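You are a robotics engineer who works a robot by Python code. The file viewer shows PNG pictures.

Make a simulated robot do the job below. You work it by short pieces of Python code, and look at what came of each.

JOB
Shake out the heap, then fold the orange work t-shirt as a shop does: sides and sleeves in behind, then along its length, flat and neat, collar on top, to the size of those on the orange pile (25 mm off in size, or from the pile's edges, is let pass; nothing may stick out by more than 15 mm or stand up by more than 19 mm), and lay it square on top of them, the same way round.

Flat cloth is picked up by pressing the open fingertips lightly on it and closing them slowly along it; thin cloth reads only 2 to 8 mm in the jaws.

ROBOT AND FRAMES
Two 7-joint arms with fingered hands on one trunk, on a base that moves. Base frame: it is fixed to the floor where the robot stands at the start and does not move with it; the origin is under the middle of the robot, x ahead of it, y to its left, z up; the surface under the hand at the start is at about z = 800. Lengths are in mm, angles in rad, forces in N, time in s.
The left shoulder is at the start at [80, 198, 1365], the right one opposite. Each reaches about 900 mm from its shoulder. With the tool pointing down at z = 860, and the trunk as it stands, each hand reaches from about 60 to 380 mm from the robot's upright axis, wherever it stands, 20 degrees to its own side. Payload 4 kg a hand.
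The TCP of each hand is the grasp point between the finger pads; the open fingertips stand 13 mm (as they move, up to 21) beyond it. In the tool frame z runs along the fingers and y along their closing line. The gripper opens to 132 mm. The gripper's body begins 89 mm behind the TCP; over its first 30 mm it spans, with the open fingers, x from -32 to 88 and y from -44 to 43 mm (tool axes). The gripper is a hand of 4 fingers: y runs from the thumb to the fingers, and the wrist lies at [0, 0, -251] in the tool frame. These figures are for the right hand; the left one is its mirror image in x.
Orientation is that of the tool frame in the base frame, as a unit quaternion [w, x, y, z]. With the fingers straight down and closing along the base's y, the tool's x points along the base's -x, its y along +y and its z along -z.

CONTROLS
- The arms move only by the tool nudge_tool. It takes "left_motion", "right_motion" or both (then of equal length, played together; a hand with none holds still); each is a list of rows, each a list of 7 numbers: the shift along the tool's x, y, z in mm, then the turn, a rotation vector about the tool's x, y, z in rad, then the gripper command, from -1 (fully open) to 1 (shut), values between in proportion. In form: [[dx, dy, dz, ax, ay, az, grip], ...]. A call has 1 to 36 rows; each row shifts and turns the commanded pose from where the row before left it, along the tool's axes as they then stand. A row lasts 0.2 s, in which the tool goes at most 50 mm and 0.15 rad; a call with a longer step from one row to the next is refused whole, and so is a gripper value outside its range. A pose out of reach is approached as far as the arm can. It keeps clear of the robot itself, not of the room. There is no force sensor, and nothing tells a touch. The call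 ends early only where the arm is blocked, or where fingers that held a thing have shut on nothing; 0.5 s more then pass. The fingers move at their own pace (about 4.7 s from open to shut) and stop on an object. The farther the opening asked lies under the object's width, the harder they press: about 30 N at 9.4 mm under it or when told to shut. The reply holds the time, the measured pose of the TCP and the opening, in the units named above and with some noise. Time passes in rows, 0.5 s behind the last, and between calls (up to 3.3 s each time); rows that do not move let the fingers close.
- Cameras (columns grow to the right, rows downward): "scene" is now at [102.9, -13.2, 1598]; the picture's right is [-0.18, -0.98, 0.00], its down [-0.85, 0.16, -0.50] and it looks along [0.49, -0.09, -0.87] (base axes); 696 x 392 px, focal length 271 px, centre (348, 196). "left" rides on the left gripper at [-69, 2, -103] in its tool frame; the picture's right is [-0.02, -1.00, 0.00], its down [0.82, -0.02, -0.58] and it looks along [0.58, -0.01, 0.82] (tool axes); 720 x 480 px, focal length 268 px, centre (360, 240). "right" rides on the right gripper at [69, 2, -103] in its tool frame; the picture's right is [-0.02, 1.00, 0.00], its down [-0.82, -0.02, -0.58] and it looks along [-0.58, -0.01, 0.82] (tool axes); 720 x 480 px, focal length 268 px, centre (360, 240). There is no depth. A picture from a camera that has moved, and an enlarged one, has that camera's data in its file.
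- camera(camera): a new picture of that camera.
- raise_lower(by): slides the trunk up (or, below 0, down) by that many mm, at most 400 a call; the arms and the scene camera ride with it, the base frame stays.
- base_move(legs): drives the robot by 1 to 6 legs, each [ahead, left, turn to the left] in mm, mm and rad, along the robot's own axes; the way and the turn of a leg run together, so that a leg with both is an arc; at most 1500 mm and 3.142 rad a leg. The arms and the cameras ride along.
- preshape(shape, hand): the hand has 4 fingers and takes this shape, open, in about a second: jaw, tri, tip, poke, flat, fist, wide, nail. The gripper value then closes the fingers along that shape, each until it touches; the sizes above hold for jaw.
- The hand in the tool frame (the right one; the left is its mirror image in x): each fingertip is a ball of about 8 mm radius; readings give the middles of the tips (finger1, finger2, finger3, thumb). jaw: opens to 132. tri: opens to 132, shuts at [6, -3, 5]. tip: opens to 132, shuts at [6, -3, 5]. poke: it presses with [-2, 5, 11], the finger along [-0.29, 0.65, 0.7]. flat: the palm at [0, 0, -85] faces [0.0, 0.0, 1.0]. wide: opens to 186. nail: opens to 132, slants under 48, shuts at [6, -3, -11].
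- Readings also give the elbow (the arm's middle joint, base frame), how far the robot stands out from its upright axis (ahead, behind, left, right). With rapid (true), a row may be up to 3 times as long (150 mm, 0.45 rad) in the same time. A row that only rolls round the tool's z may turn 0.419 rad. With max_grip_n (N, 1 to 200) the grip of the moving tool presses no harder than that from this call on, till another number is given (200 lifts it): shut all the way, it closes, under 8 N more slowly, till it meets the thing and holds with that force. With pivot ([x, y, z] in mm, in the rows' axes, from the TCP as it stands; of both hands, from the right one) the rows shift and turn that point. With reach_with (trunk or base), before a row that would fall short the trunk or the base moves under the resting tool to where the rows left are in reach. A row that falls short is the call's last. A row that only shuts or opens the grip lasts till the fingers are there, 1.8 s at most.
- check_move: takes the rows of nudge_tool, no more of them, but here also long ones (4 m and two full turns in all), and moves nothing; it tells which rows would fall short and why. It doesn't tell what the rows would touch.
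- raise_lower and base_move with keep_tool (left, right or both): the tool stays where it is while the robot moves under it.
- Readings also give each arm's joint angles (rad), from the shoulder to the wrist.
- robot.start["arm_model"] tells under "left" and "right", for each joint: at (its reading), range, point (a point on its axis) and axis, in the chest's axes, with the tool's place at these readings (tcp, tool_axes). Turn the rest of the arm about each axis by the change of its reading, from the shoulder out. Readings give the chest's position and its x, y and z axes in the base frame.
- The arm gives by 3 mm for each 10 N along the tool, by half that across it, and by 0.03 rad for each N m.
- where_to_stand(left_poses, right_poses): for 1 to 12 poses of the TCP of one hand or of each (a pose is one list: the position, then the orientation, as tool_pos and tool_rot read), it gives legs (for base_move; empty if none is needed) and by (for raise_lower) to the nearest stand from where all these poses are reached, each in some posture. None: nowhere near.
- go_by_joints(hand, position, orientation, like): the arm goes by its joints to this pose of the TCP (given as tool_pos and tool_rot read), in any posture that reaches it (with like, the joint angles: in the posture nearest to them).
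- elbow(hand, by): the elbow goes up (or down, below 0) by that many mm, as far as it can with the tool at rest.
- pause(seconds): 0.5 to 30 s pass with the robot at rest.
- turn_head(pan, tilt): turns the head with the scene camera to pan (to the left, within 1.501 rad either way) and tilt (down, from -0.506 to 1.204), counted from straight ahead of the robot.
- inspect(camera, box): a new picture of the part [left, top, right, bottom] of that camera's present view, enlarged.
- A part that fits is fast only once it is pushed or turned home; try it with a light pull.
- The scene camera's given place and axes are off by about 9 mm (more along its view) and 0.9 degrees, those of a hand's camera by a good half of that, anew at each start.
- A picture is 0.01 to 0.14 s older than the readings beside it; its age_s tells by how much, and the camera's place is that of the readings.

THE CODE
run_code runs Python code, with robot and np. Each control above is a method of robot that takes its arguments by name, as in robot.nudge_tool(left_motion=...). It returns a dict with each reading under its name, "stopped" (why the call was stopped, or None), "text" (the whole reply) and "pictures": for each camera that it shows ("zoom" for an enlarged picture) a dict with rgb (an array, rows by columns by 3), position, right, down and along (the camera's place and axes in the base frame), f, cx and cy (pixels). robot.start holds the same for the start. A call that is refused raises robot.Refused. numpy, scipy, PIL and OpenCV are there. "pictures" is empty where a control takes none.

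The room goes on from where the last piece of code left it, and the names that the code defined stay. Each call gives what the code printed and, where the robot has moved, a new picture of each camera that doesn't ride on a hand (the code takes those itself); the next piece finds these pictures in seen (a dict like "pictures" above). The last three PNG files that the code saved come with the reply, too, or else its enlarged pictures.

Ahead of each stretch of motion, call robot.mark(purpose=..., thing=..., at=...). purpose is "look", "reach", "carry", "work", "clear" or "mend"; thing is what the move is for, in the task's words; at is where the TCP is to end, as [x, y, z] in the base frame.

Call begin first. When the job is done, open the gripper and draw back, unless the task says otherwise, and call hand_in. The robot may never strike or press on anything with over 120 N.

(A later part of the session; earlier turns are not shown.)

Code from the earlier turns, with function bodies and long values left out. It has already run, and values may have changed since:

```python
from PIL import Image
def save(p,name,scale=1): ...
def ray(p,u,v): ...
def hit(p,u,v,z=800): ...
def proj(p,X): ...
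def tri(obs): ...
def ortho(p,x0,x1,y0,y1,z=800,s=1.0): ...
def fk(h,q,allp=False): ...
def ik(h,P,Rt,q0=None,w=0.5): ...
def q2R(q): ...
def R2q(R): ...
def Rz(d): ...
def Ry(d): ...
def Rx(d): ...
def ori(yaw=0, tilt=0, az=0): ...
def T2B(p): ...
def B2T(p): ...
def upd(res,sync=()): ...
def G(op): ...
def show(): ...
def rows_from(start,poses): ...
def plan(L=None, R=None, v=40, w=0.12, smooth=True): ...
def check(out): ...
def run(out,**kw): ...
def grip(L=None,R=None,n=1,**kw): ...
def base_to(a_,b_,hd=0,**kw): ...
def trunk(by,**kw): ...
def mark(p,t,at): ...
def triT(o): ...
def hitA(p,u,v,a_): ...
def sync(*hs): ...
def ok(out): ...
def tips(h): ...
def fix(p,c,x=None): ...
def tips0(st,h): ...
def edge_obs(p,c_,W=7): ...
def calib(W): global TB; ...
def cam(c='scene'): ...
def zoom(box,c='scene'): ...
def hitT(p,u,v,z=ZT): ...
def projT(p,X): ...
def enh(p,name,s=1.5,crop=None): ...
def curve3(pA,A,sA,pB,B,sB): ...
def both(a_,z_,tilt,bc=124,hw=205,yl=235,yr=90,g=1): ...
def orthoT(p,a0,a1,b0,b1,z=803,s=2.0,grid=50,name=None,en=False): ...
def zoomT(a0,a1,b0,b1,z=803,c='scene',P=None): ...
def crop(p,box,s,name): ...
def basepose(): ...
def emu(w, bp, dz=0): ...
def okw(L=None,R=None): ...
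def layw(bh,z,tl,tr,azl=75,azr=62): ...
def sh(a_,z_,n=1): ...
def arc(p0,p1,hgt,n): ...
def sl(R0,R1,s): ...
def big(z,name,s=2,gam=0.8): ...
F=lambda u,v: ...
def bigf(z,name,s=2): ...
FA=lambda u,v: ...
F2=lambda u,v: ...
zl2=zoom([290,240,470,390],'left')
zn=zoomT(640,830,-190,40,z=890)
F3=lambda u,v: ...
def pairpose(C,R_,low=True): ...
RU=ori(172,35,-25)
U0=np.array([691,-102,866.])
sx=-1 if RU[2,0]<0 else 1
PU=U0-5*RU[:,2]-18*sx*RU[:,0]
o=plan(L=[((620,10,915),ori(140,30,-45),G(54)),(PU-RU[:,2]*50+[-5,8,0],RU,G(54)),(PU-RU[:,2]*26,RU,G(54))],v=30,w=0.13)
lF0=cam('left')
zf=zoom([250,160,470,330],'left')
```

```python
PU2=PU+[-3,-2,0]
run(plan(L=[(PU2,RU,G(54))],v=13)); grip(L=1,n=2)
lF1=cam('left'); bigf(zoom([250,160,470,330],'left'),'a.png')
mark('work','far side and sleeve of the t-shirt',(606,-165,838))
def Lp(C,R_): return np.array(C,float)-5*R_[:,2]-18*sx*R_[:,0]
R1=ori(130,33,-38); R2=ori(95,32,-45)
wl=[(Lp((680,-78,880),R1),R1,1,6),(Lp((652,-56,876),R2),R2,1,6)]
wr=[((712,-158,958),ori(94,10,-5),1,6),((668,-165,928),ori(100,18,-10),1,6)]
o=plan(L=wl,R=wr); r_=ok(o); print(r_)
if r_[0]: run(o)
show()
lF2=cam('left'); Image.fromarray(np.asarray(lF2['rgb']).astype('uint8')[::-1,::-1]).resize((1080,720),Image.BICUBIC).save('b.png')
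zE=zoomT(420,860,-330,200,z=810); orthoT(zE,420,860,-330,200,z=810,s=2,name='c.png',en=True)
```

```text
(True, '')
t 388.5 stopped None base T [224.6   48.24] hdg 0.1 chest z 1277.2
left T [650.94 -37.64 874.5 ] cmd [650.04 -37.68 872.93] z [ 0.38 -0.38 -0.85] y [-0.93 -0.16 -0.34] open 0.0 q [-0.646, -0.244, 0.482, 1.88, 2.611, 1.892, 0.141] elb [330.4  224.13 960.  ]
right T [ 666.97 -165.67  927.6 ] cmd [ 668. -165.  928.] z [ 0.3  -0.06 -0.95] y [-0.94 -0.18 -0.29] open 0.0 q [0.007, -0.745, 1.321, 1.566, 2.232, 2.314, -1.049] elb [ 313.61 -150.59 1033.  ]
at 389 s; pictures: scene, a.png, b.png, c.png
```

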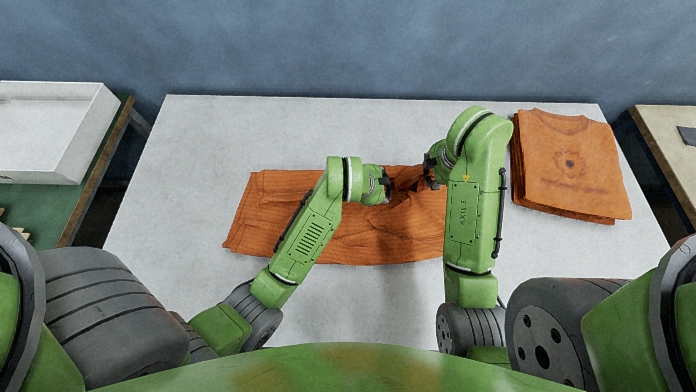

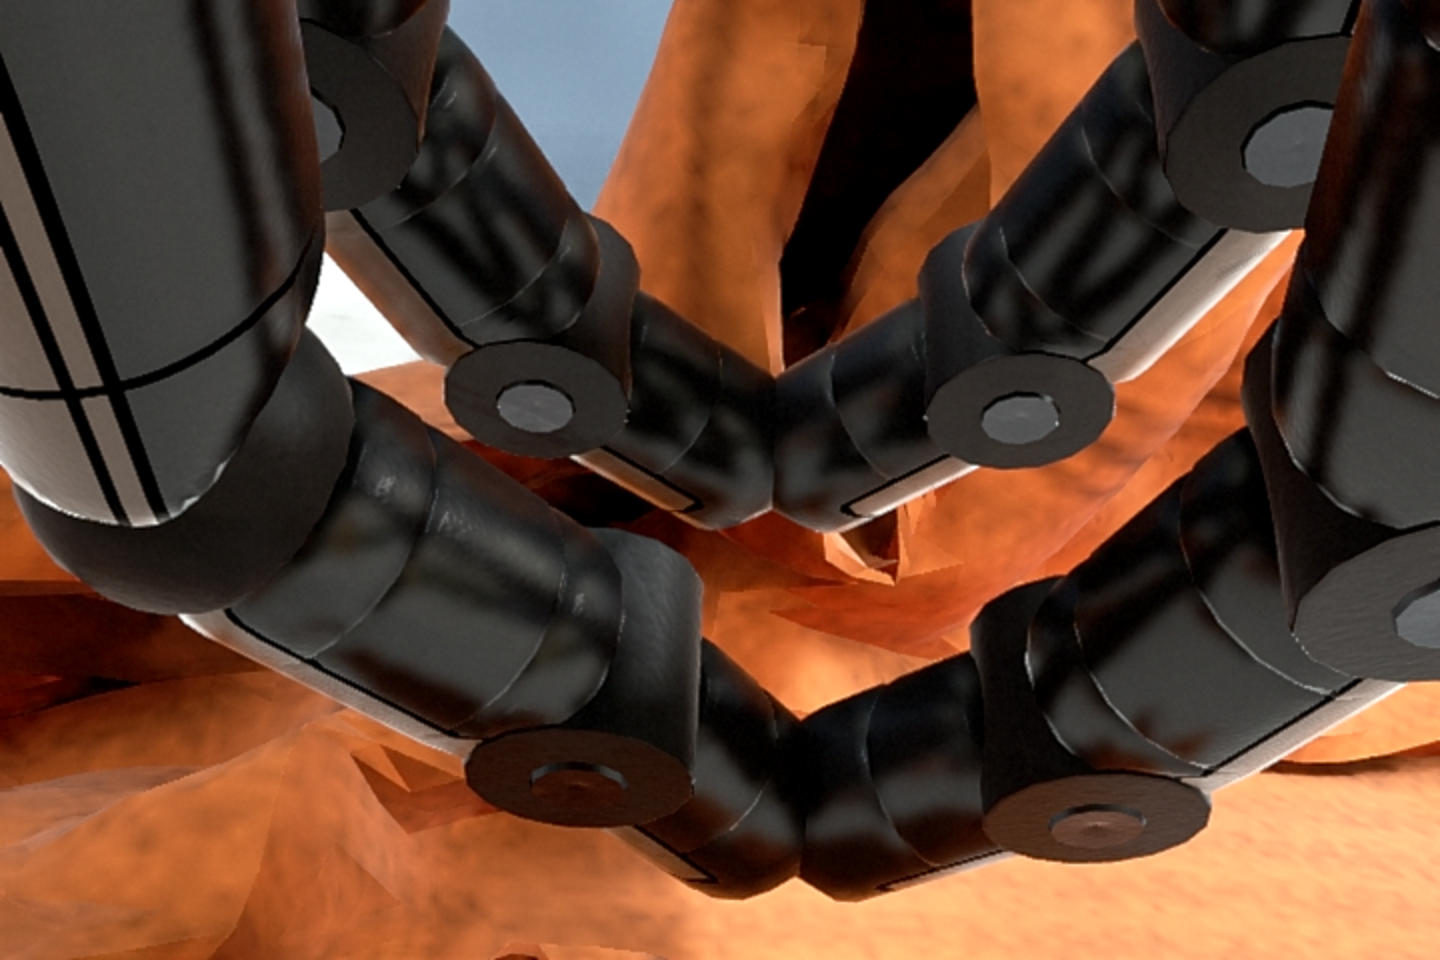

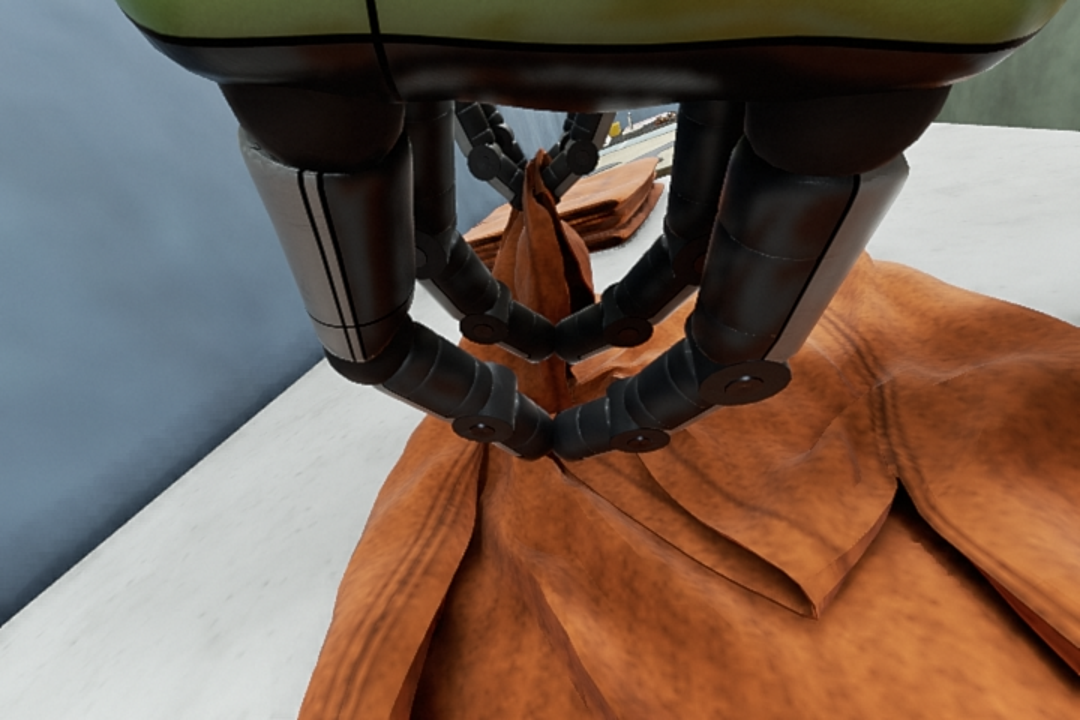

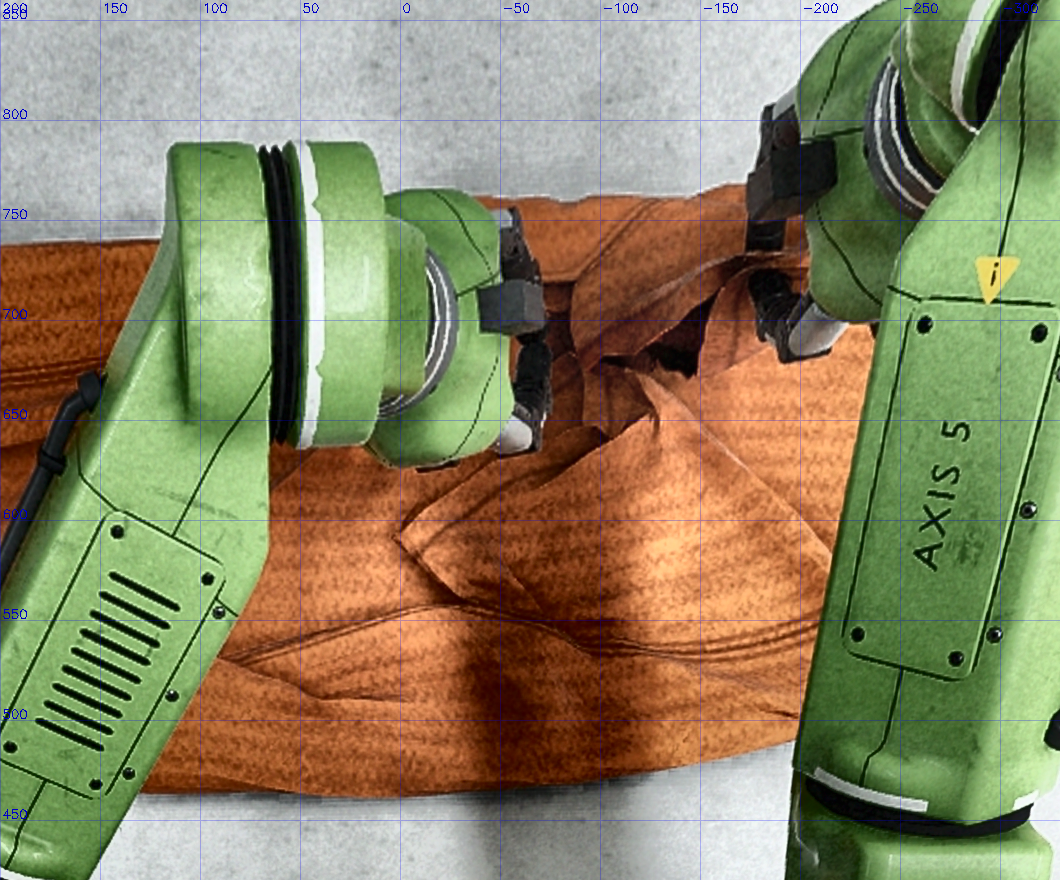

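```python
mark('mend','underarm corner of the far sleeve',PU)
RU=ori(165,35,-28)
PA=Lp((688,-104,868),RU)-RU[:,2]*30
o=plan(L=[((645,-60,888),ori(130,33,-38),G(58),5),(PA,RU,G(58),6)],R=[((700,-158,954),ori(94,10,-5),1,5),((728,-152,970),ori(90,6,0),1,6)]); r_=ok(o); print(r_)
if r_[0]: run(o)
show()
zf=zoom([250,160,470,330],'left'); bigf(zf,'a.png')
zr_=zoom([330,130,480,300],'right'); bigf(zr_,'b.png')
zn=zoomT(640,830,-190,40,z=890); big(zn,'c.png',2)
```

```text
(True, '')
t 392.3 stopped None base T [224.6   48.24] hdg 0.1 chest z 1277.1
left T [656.74 -91.57 887.9 ] cmd [655.69 -91.41 886.61] z [ 0.51 -0.27 -0.82] y [-0.29 -0.95  0.14] open 58.8 q [-0.88, -0.082, 0.391, 1.827, 2.32, 1.89, 1.524] elb [348.98 189.33 961.  ]
right T [ 727.11 -153.13  969.7 ] cmd [ 728. -152.  970.] z [ 0.1  -0.   -0.99] y [-0.99  0.01 -0.1 ] open 0.0 q [0.009, -0.34, 1.559, 0.892, 2.0, 2.69, -1.138] elb [ 419.56 -150.48 1095.  ]
at 393 s; pictures: scene, a.png, b.png, c.png
```

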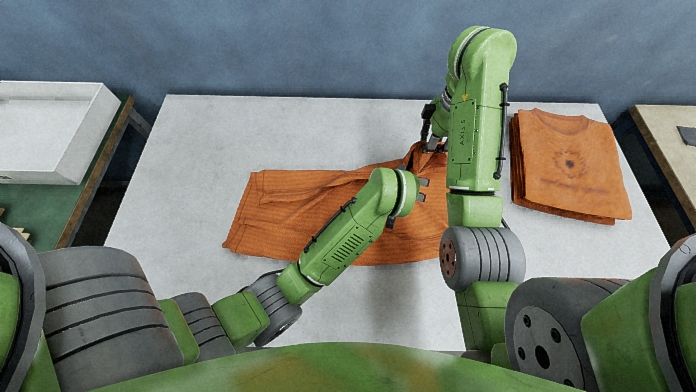

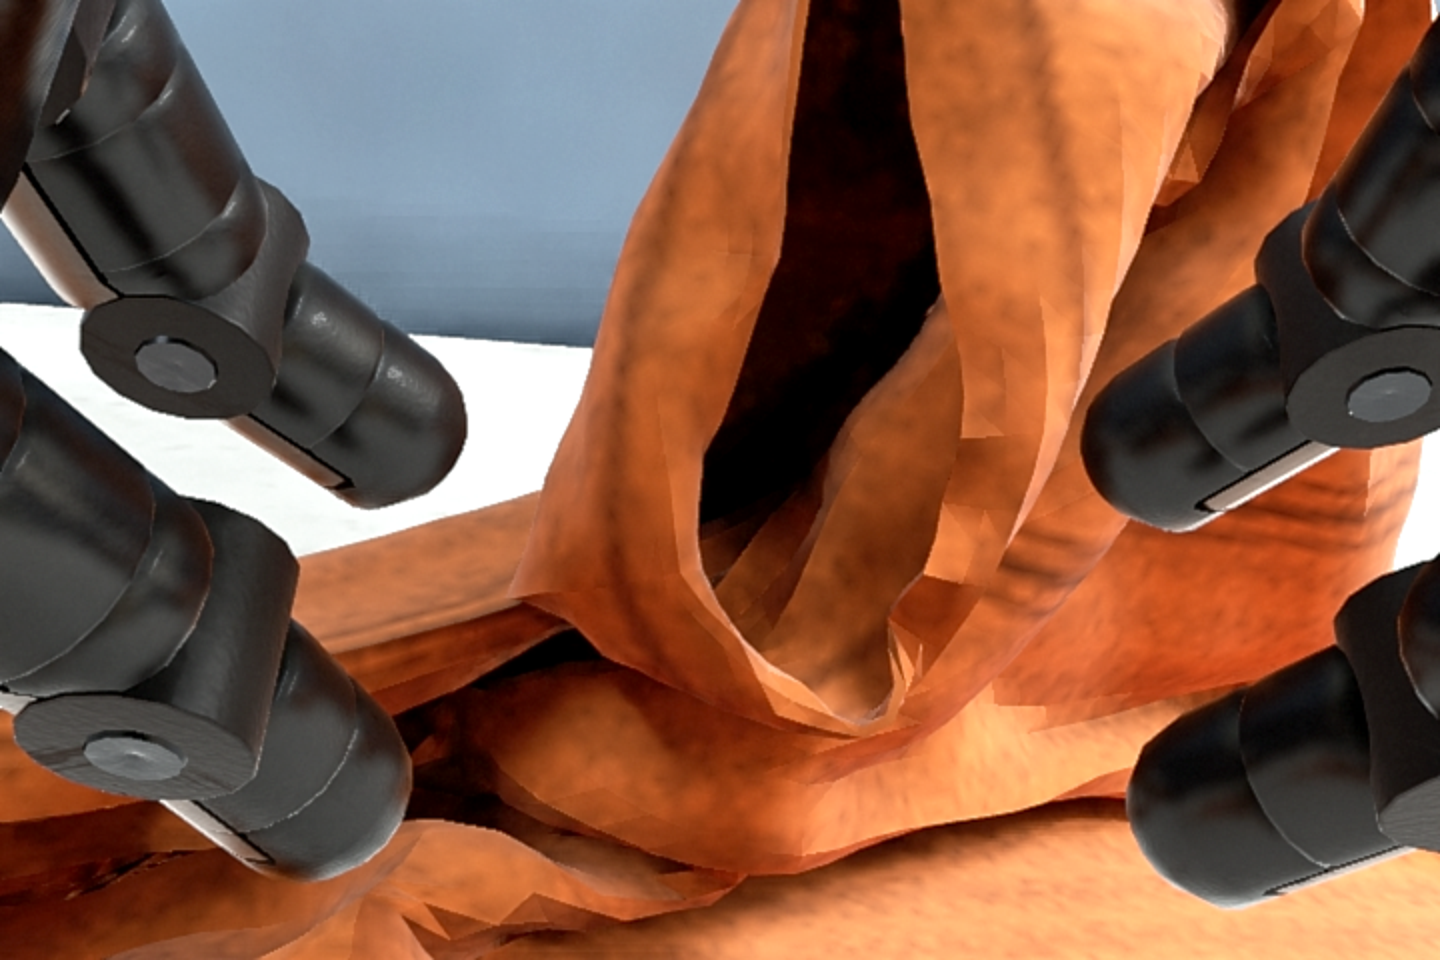

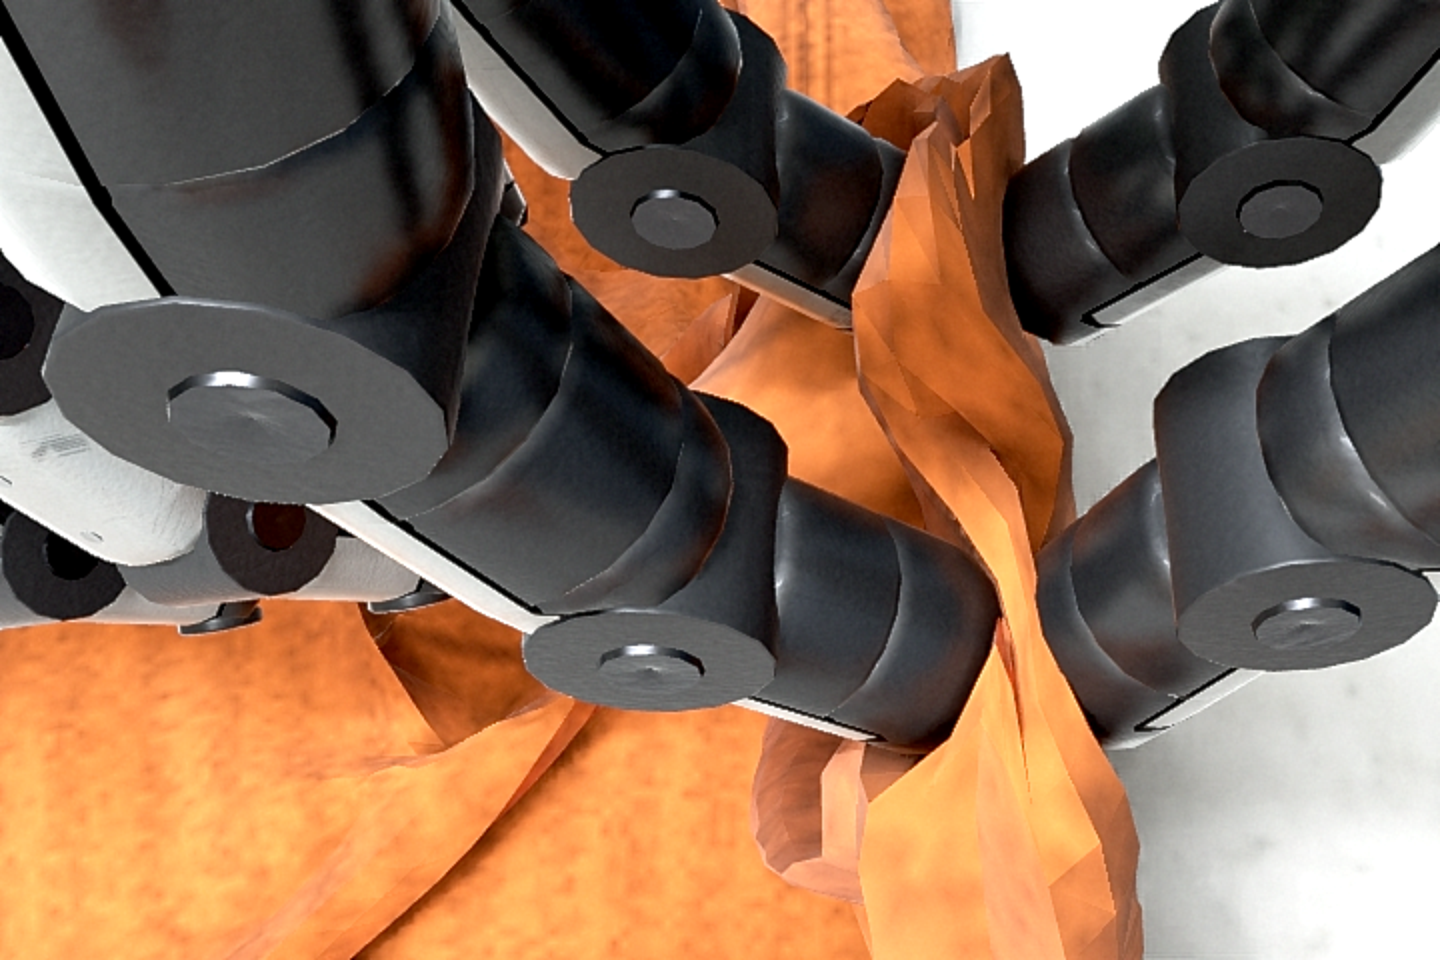

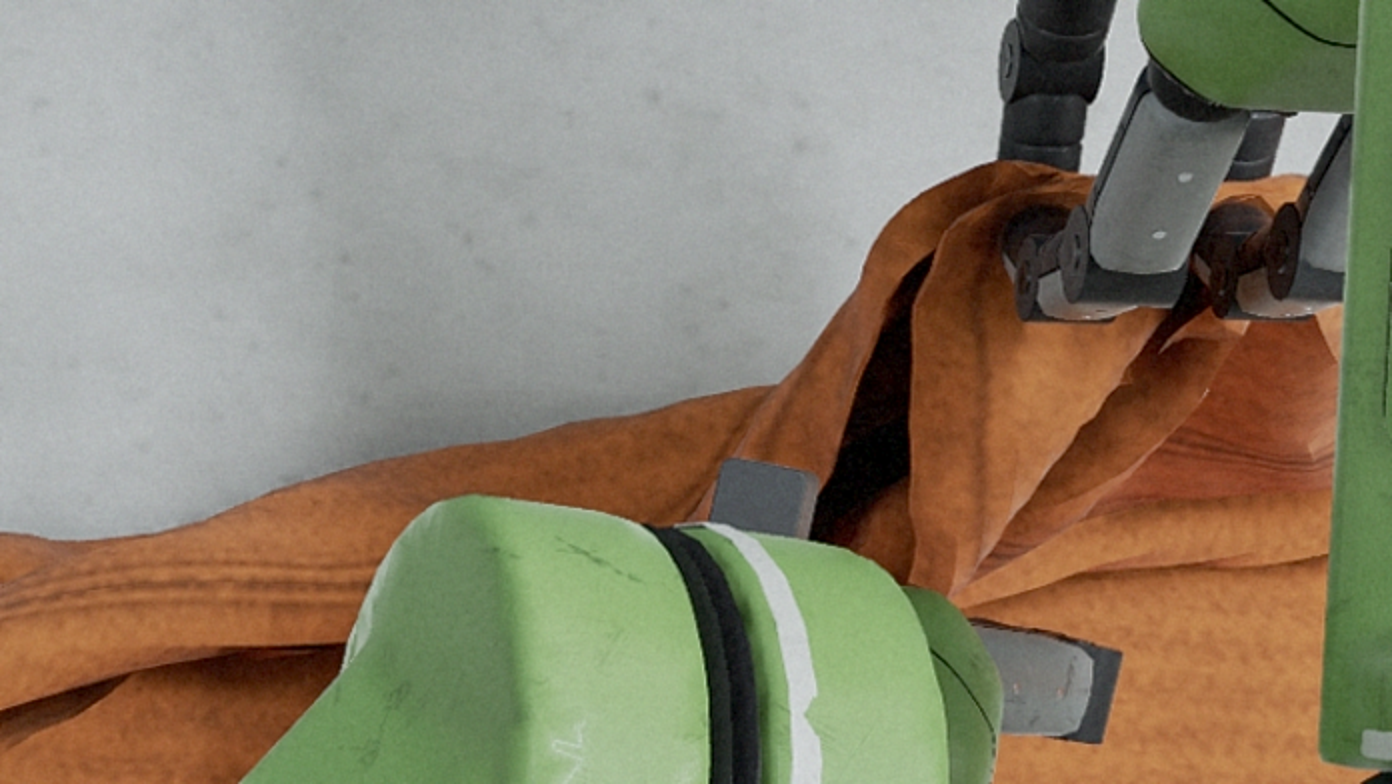

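```python
PU3=Lp((699,-106,873),RU)
run(plan(L=[(PU3,RU,G(58))],v=14))
bigf(zoom([250,160,470,330],'left'),'a.png')
grip(L=1,n=2)
bigf(zoom([250,160,470,330],'left'),'b.png')
zn=zoomT(640,830,-190,40,z=890); big(zn,'c.png',2); show()
```

```text
t 396.6 stopped None base T [224.6   48.24] hdg 0.1 chest z 1277.2
left T [ 682.33 -101.66  868.3 ] cmd [ 681.88 -101.48  867.04] z [ 0.51 -0.27 -0.82] y [-0.29 -0.95  0.14] open 0.0 q [-0.843, -0.009, 0.337, 1.735, 2.391, 1.78, 1.559] elb [361.78 180.04 962.  ]
right T [ 726.95 -152.66  969.7 ] cmd [ 728. -152.  970.] z [ 0.1  -0.   -0.99] y [-0.99  0.01 -0.1 ] open 0.0 q [0.009, -0.34, 1.559, 0.895, 2.0, 2.688, -1.138] elb [ 419.56 -150.48 1095.  ]
at 398 s; pictures: scene, a.png, b.png, c.png
```

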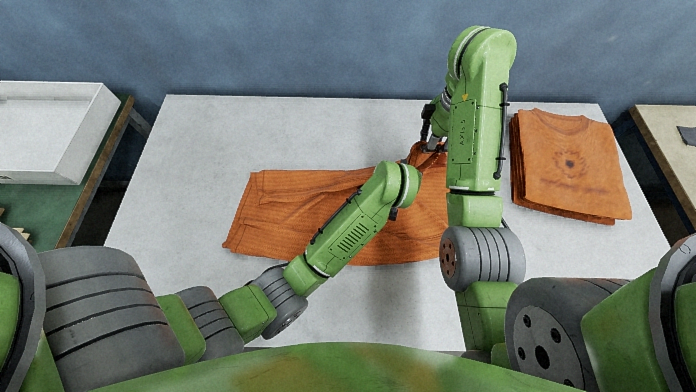

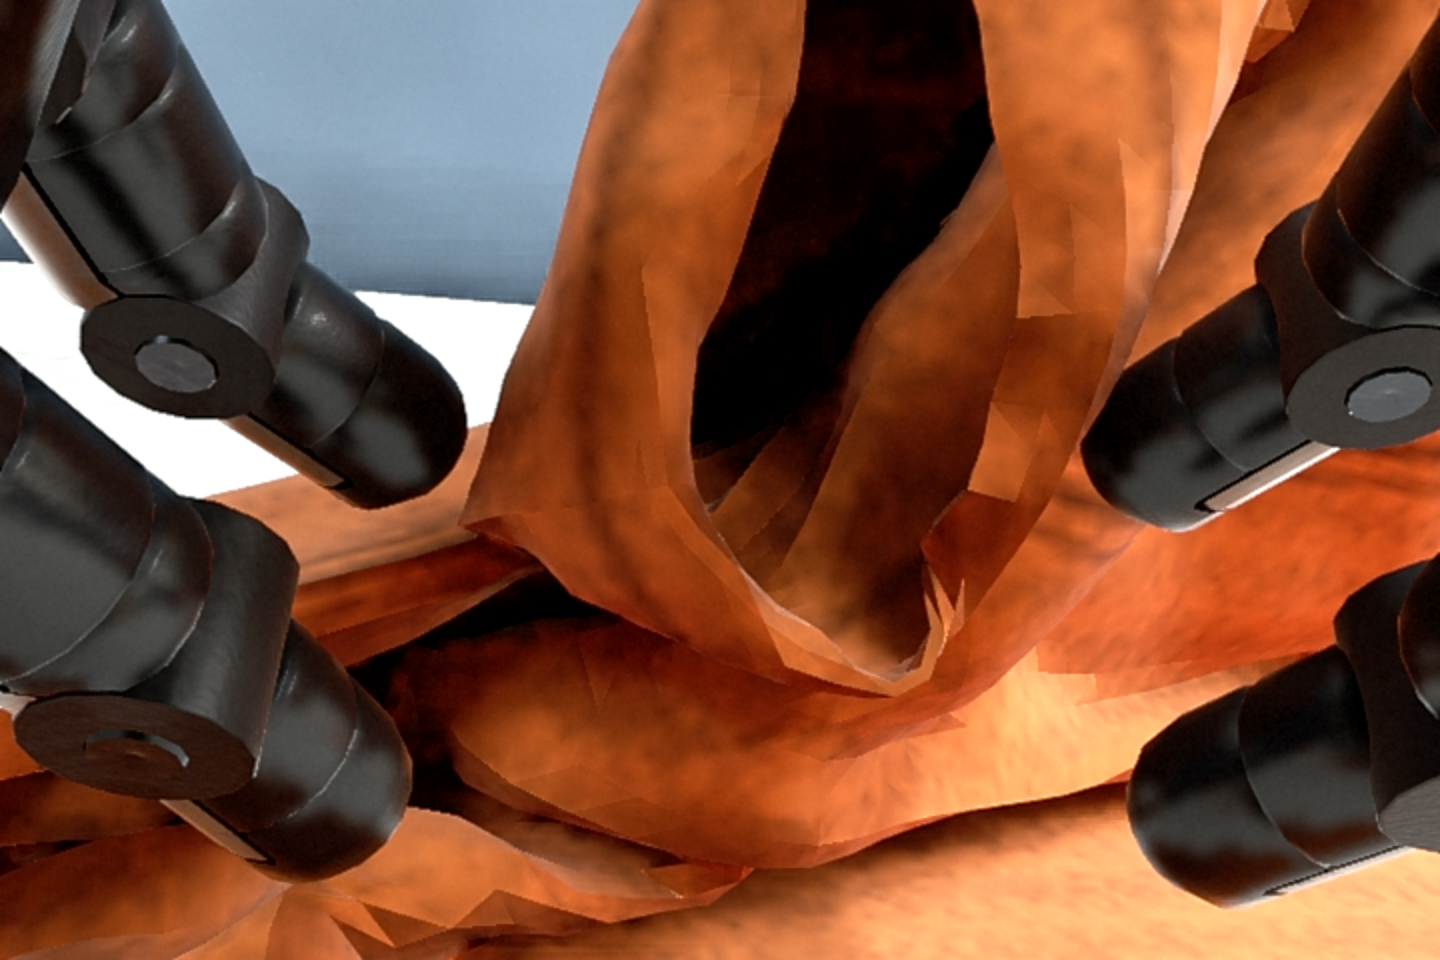

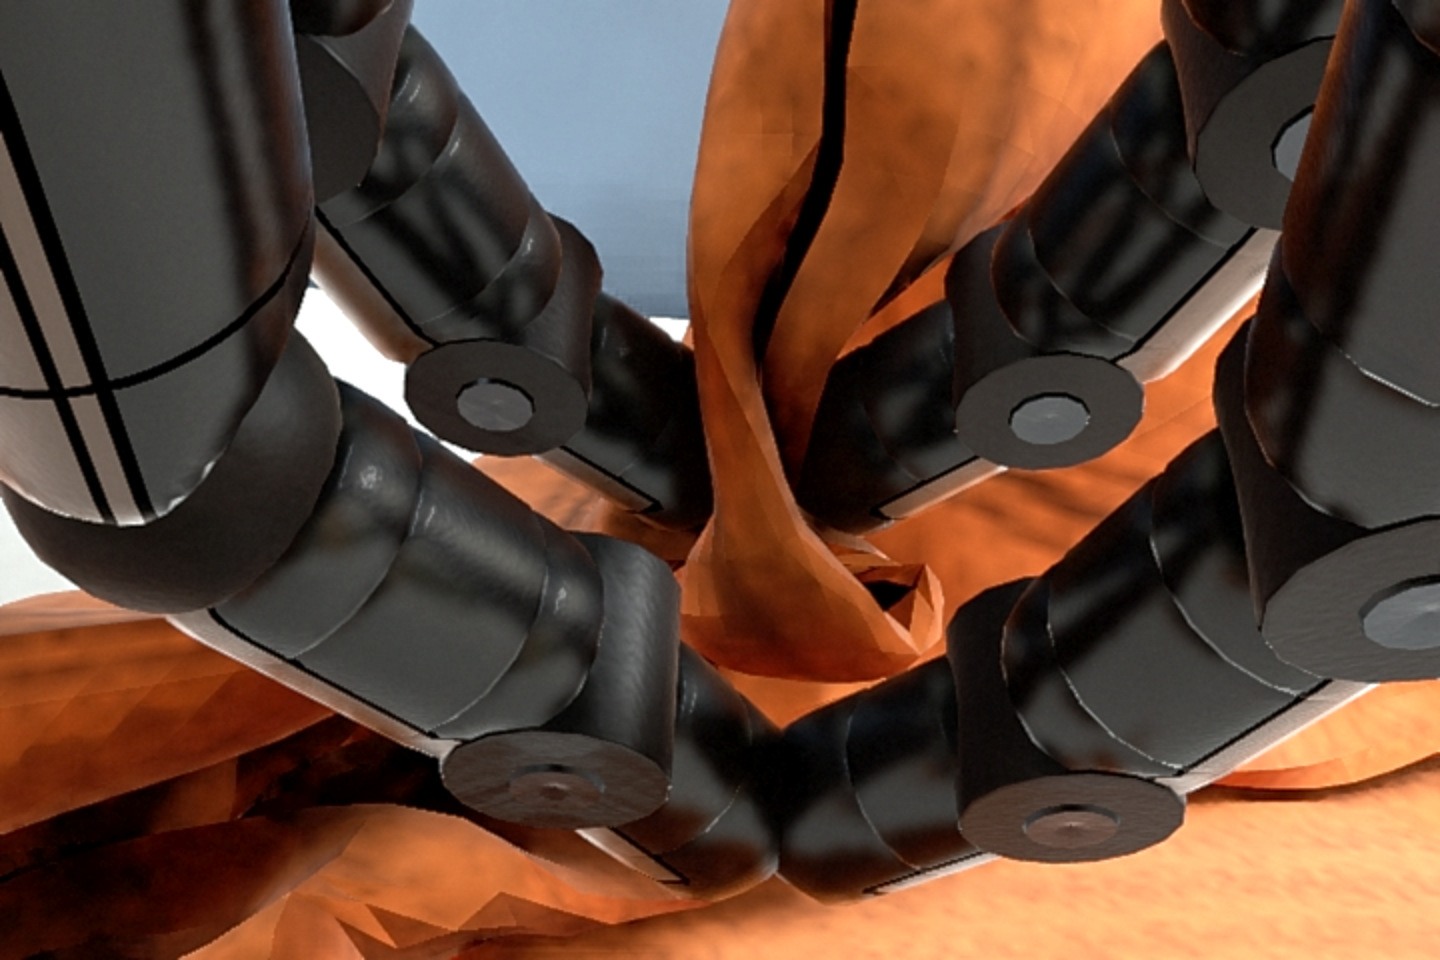

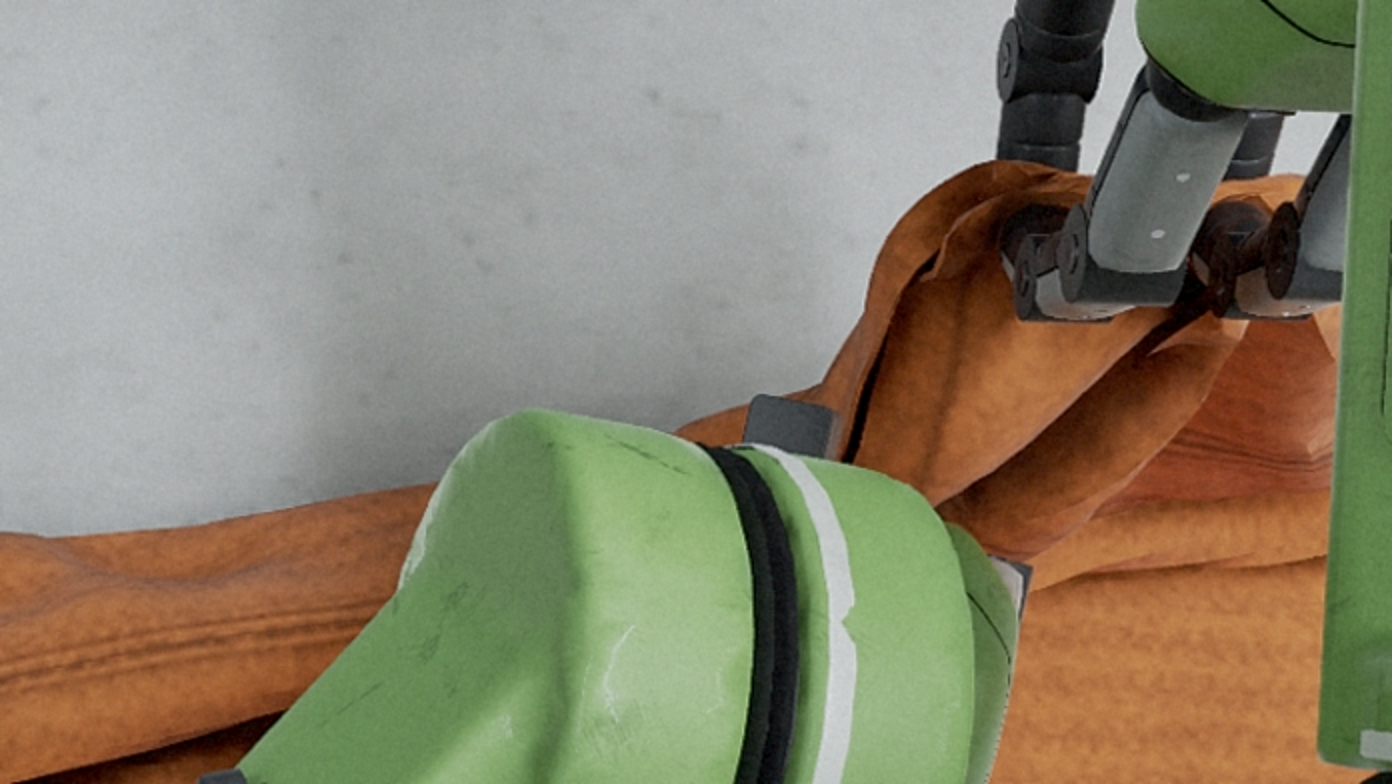

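```python
mark('work','far side and sleeve of the t-shirt',(609,-166,836))
R1=ori(125,33,-38); R2=ori(92,33,-42); R3=ori(68,36,-32)
wl=[(Lp((684,-84,888),R1),R1,1,6),(Lp((648,-64,878),R2),R2,1,5),(Lp((618,-58,846),R3),R3,1,5)]
wr=[((708,-157,960),ori(95,10,-5),1,6),((660,-163,924),ori(104,20,-12),1,5),((616,-166,862),ori(114,32,-22),1,5)]
o=plan(L=wl,R=wr); r_=ok(o); print(r_)
if r_[0]: run(o)
show()
lF2=cam('left'); Image.fromarray(np.asarray(lF2['rgb']).astype('uint8')[::-1,::-1]).resize((1080,720),Image.BICUBIC).save('a.png')
enh(cam('right'),'b.png',1.5)
zE=zoomT(420,860,-330,200,z=810); orthoT(zE,420,860,-330,200,z=810,s=2,name='c.png',en=True)
```

```text
(True, '')
t 401.7 stopped None base T [224.6   48.24] hdg 0.1 chest z 1278.2
left T [623.05 -40.02 849.5 ] cmd [622.76 -40.07 848.21] z [ 0.5  -0.31 -0.81] y [-0.77  0.27 -0.58] open 0.0 q [-0.824, -0.377, 0.471, 1.906, 2.485, 1.66, -0.086] elb [296.11 252.37 958.  ]
right T [ 614.12 -165.78  861.5 ] cmd [ 616. -166.  862.] z [ 0.49 -0.2  -0.85] y [-0.82 -0.44 -0.37] open 0.0 q [-0.18, -0.934, 0.857, 1.984, 2.325, 1.717, -0.785] elb [ 195.65 -170.82 1008.  ]
at 403 s; pictures: scene, a.png, b.png, c.png
```

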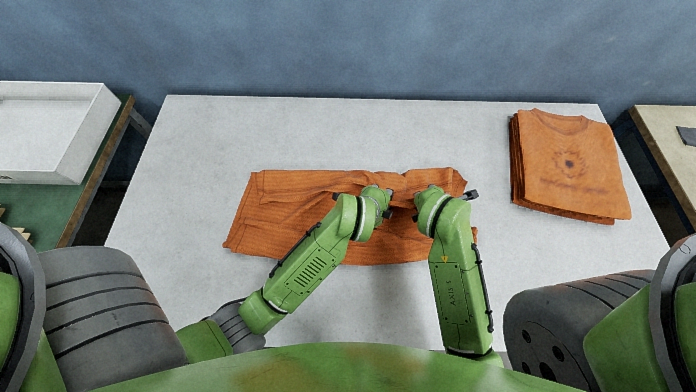

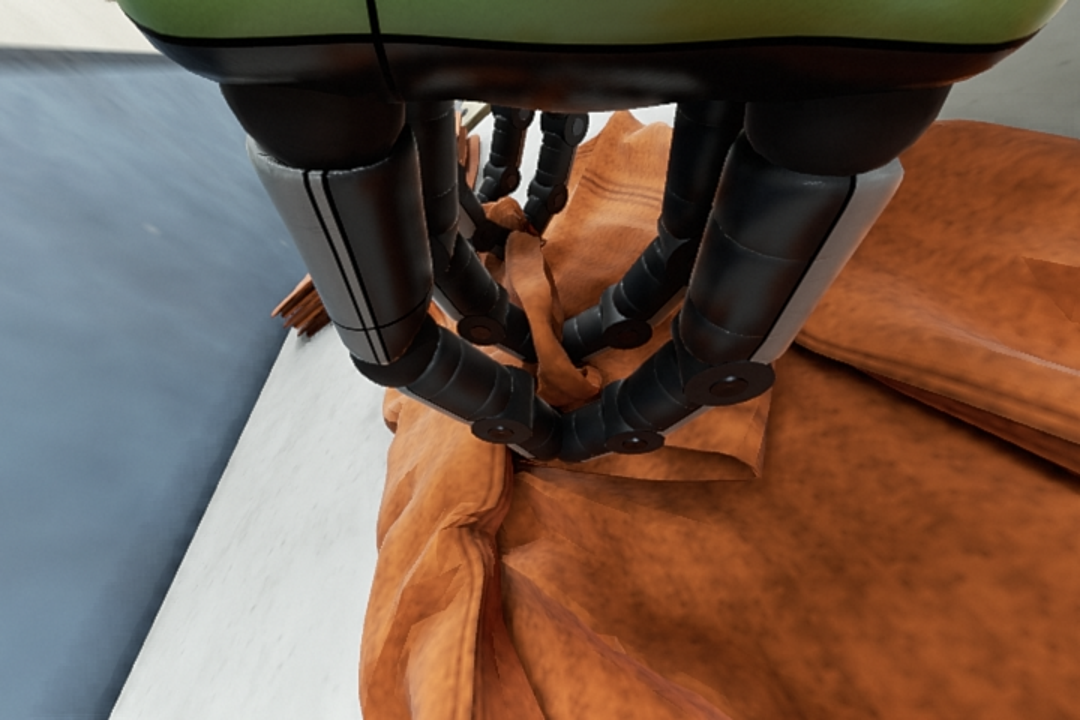

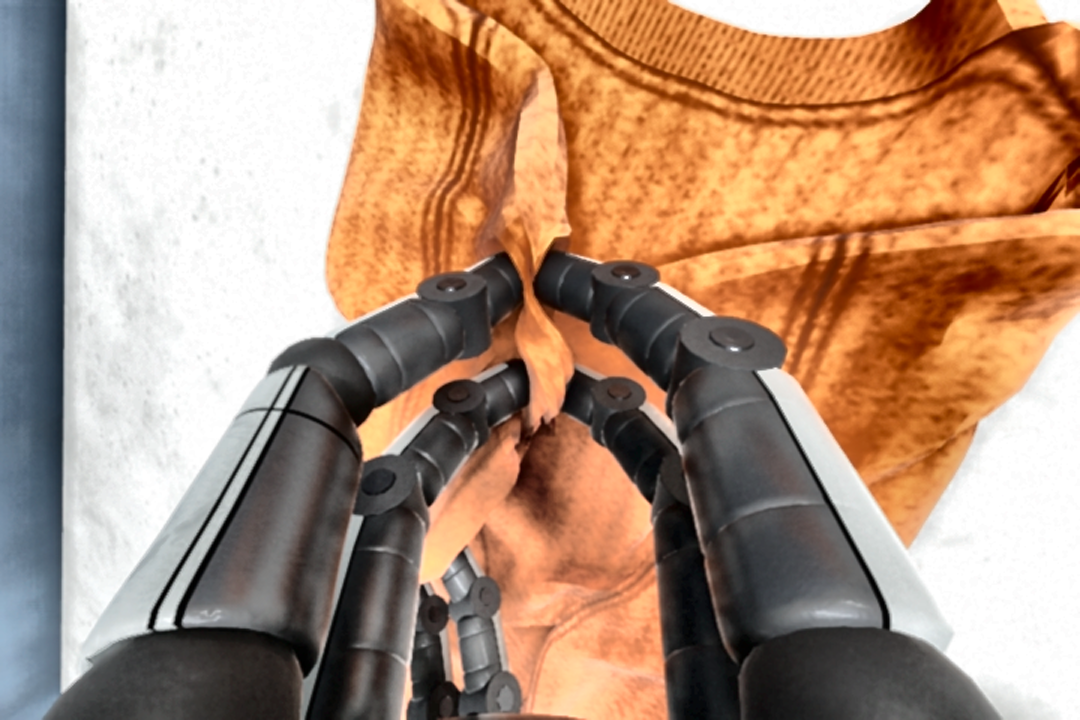

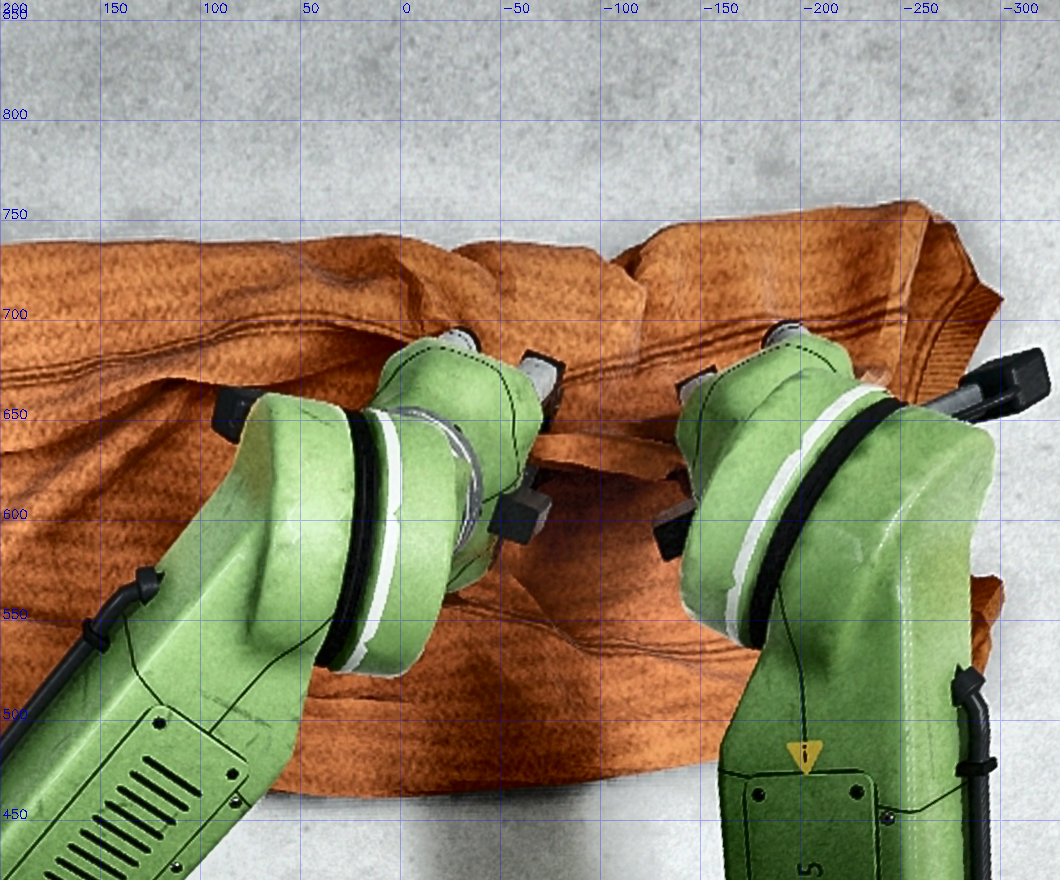

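```python
R4=ori(66,42,-28); RR4=ori(116,42,-24)
o=plan(L=[(Lp((619,-57,829),R4),R4,1,2)],R=[((615,-167,836),RR4,1,2)]); r_=ok(o); print(r_)
pl0=Lp((619,-57,829),R4)
wl=[(pl0+[-2,1,8],R4,G(26),4),(pl0+[-24,12,14],R4,G(30),2),(pl0+[-30,45,55],ori(80,30,-30),G(40),3)]
wr=[((613,-166,843),RR4,G(26),4),((592,-158,848),RR4,G(30),2),((590,-165,895),ori(100,28,-20),G(40),3)]
r2=ok(plan(L=[(pl0,R4,1,2)]+wl,R=[((615,-167,836),RR4,1,2)]+wr)); print(r2)
if r_[0] and r2[0]:
    run(o); mark('clear','far sleeve of the t-shirt',(590,-165,895)); run(plan(L=wl,R=wr))
show()
lF2=cam('left'); Image.fromarray(np.asarray(lF2['rgb']).astype('uint8')[::-1,::-1]).resize((1080,720),Image.BICUBIC).save('a.png')
enh(cam('right'),'b.png',1.5)
zE=zoomT(420,860,-330,200,z=810); orthoT(zE,420,860,-330,200,z=810,s=2,name='c.png',en=True)
```

```text
(True, '')
(True, '')
t 410.7 stopped None base T [224.6   48.24] hdg 0.1 chest z 1275.7
left T [593.91   6.45 888.3 ] cmd [593.65   5.86 886.88] z [ 0.44 -0.25 -0.86] y [-0.87  0.11 -0.48] open 39.5 q [-0.775, -0.515, 0.648, 2.018, 2.358, 1.998, -0.106] elb [285.53 261.37 968.  ]
right T [ 588.96 -164.45  894.5 ] cmd [ 590. -165.  895.] z [ 0.44 -0.16 -0.88] y [-0.89 -0.2  -0.41] open 40.9 q [-0.152, -0.953, 0.883, 2.119, 2.262, 1.97, -0.721] elb [ 193.71 -168.32 1009.  ]
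at 411 s; pictures: scene, a.png, b.png, c.png
```

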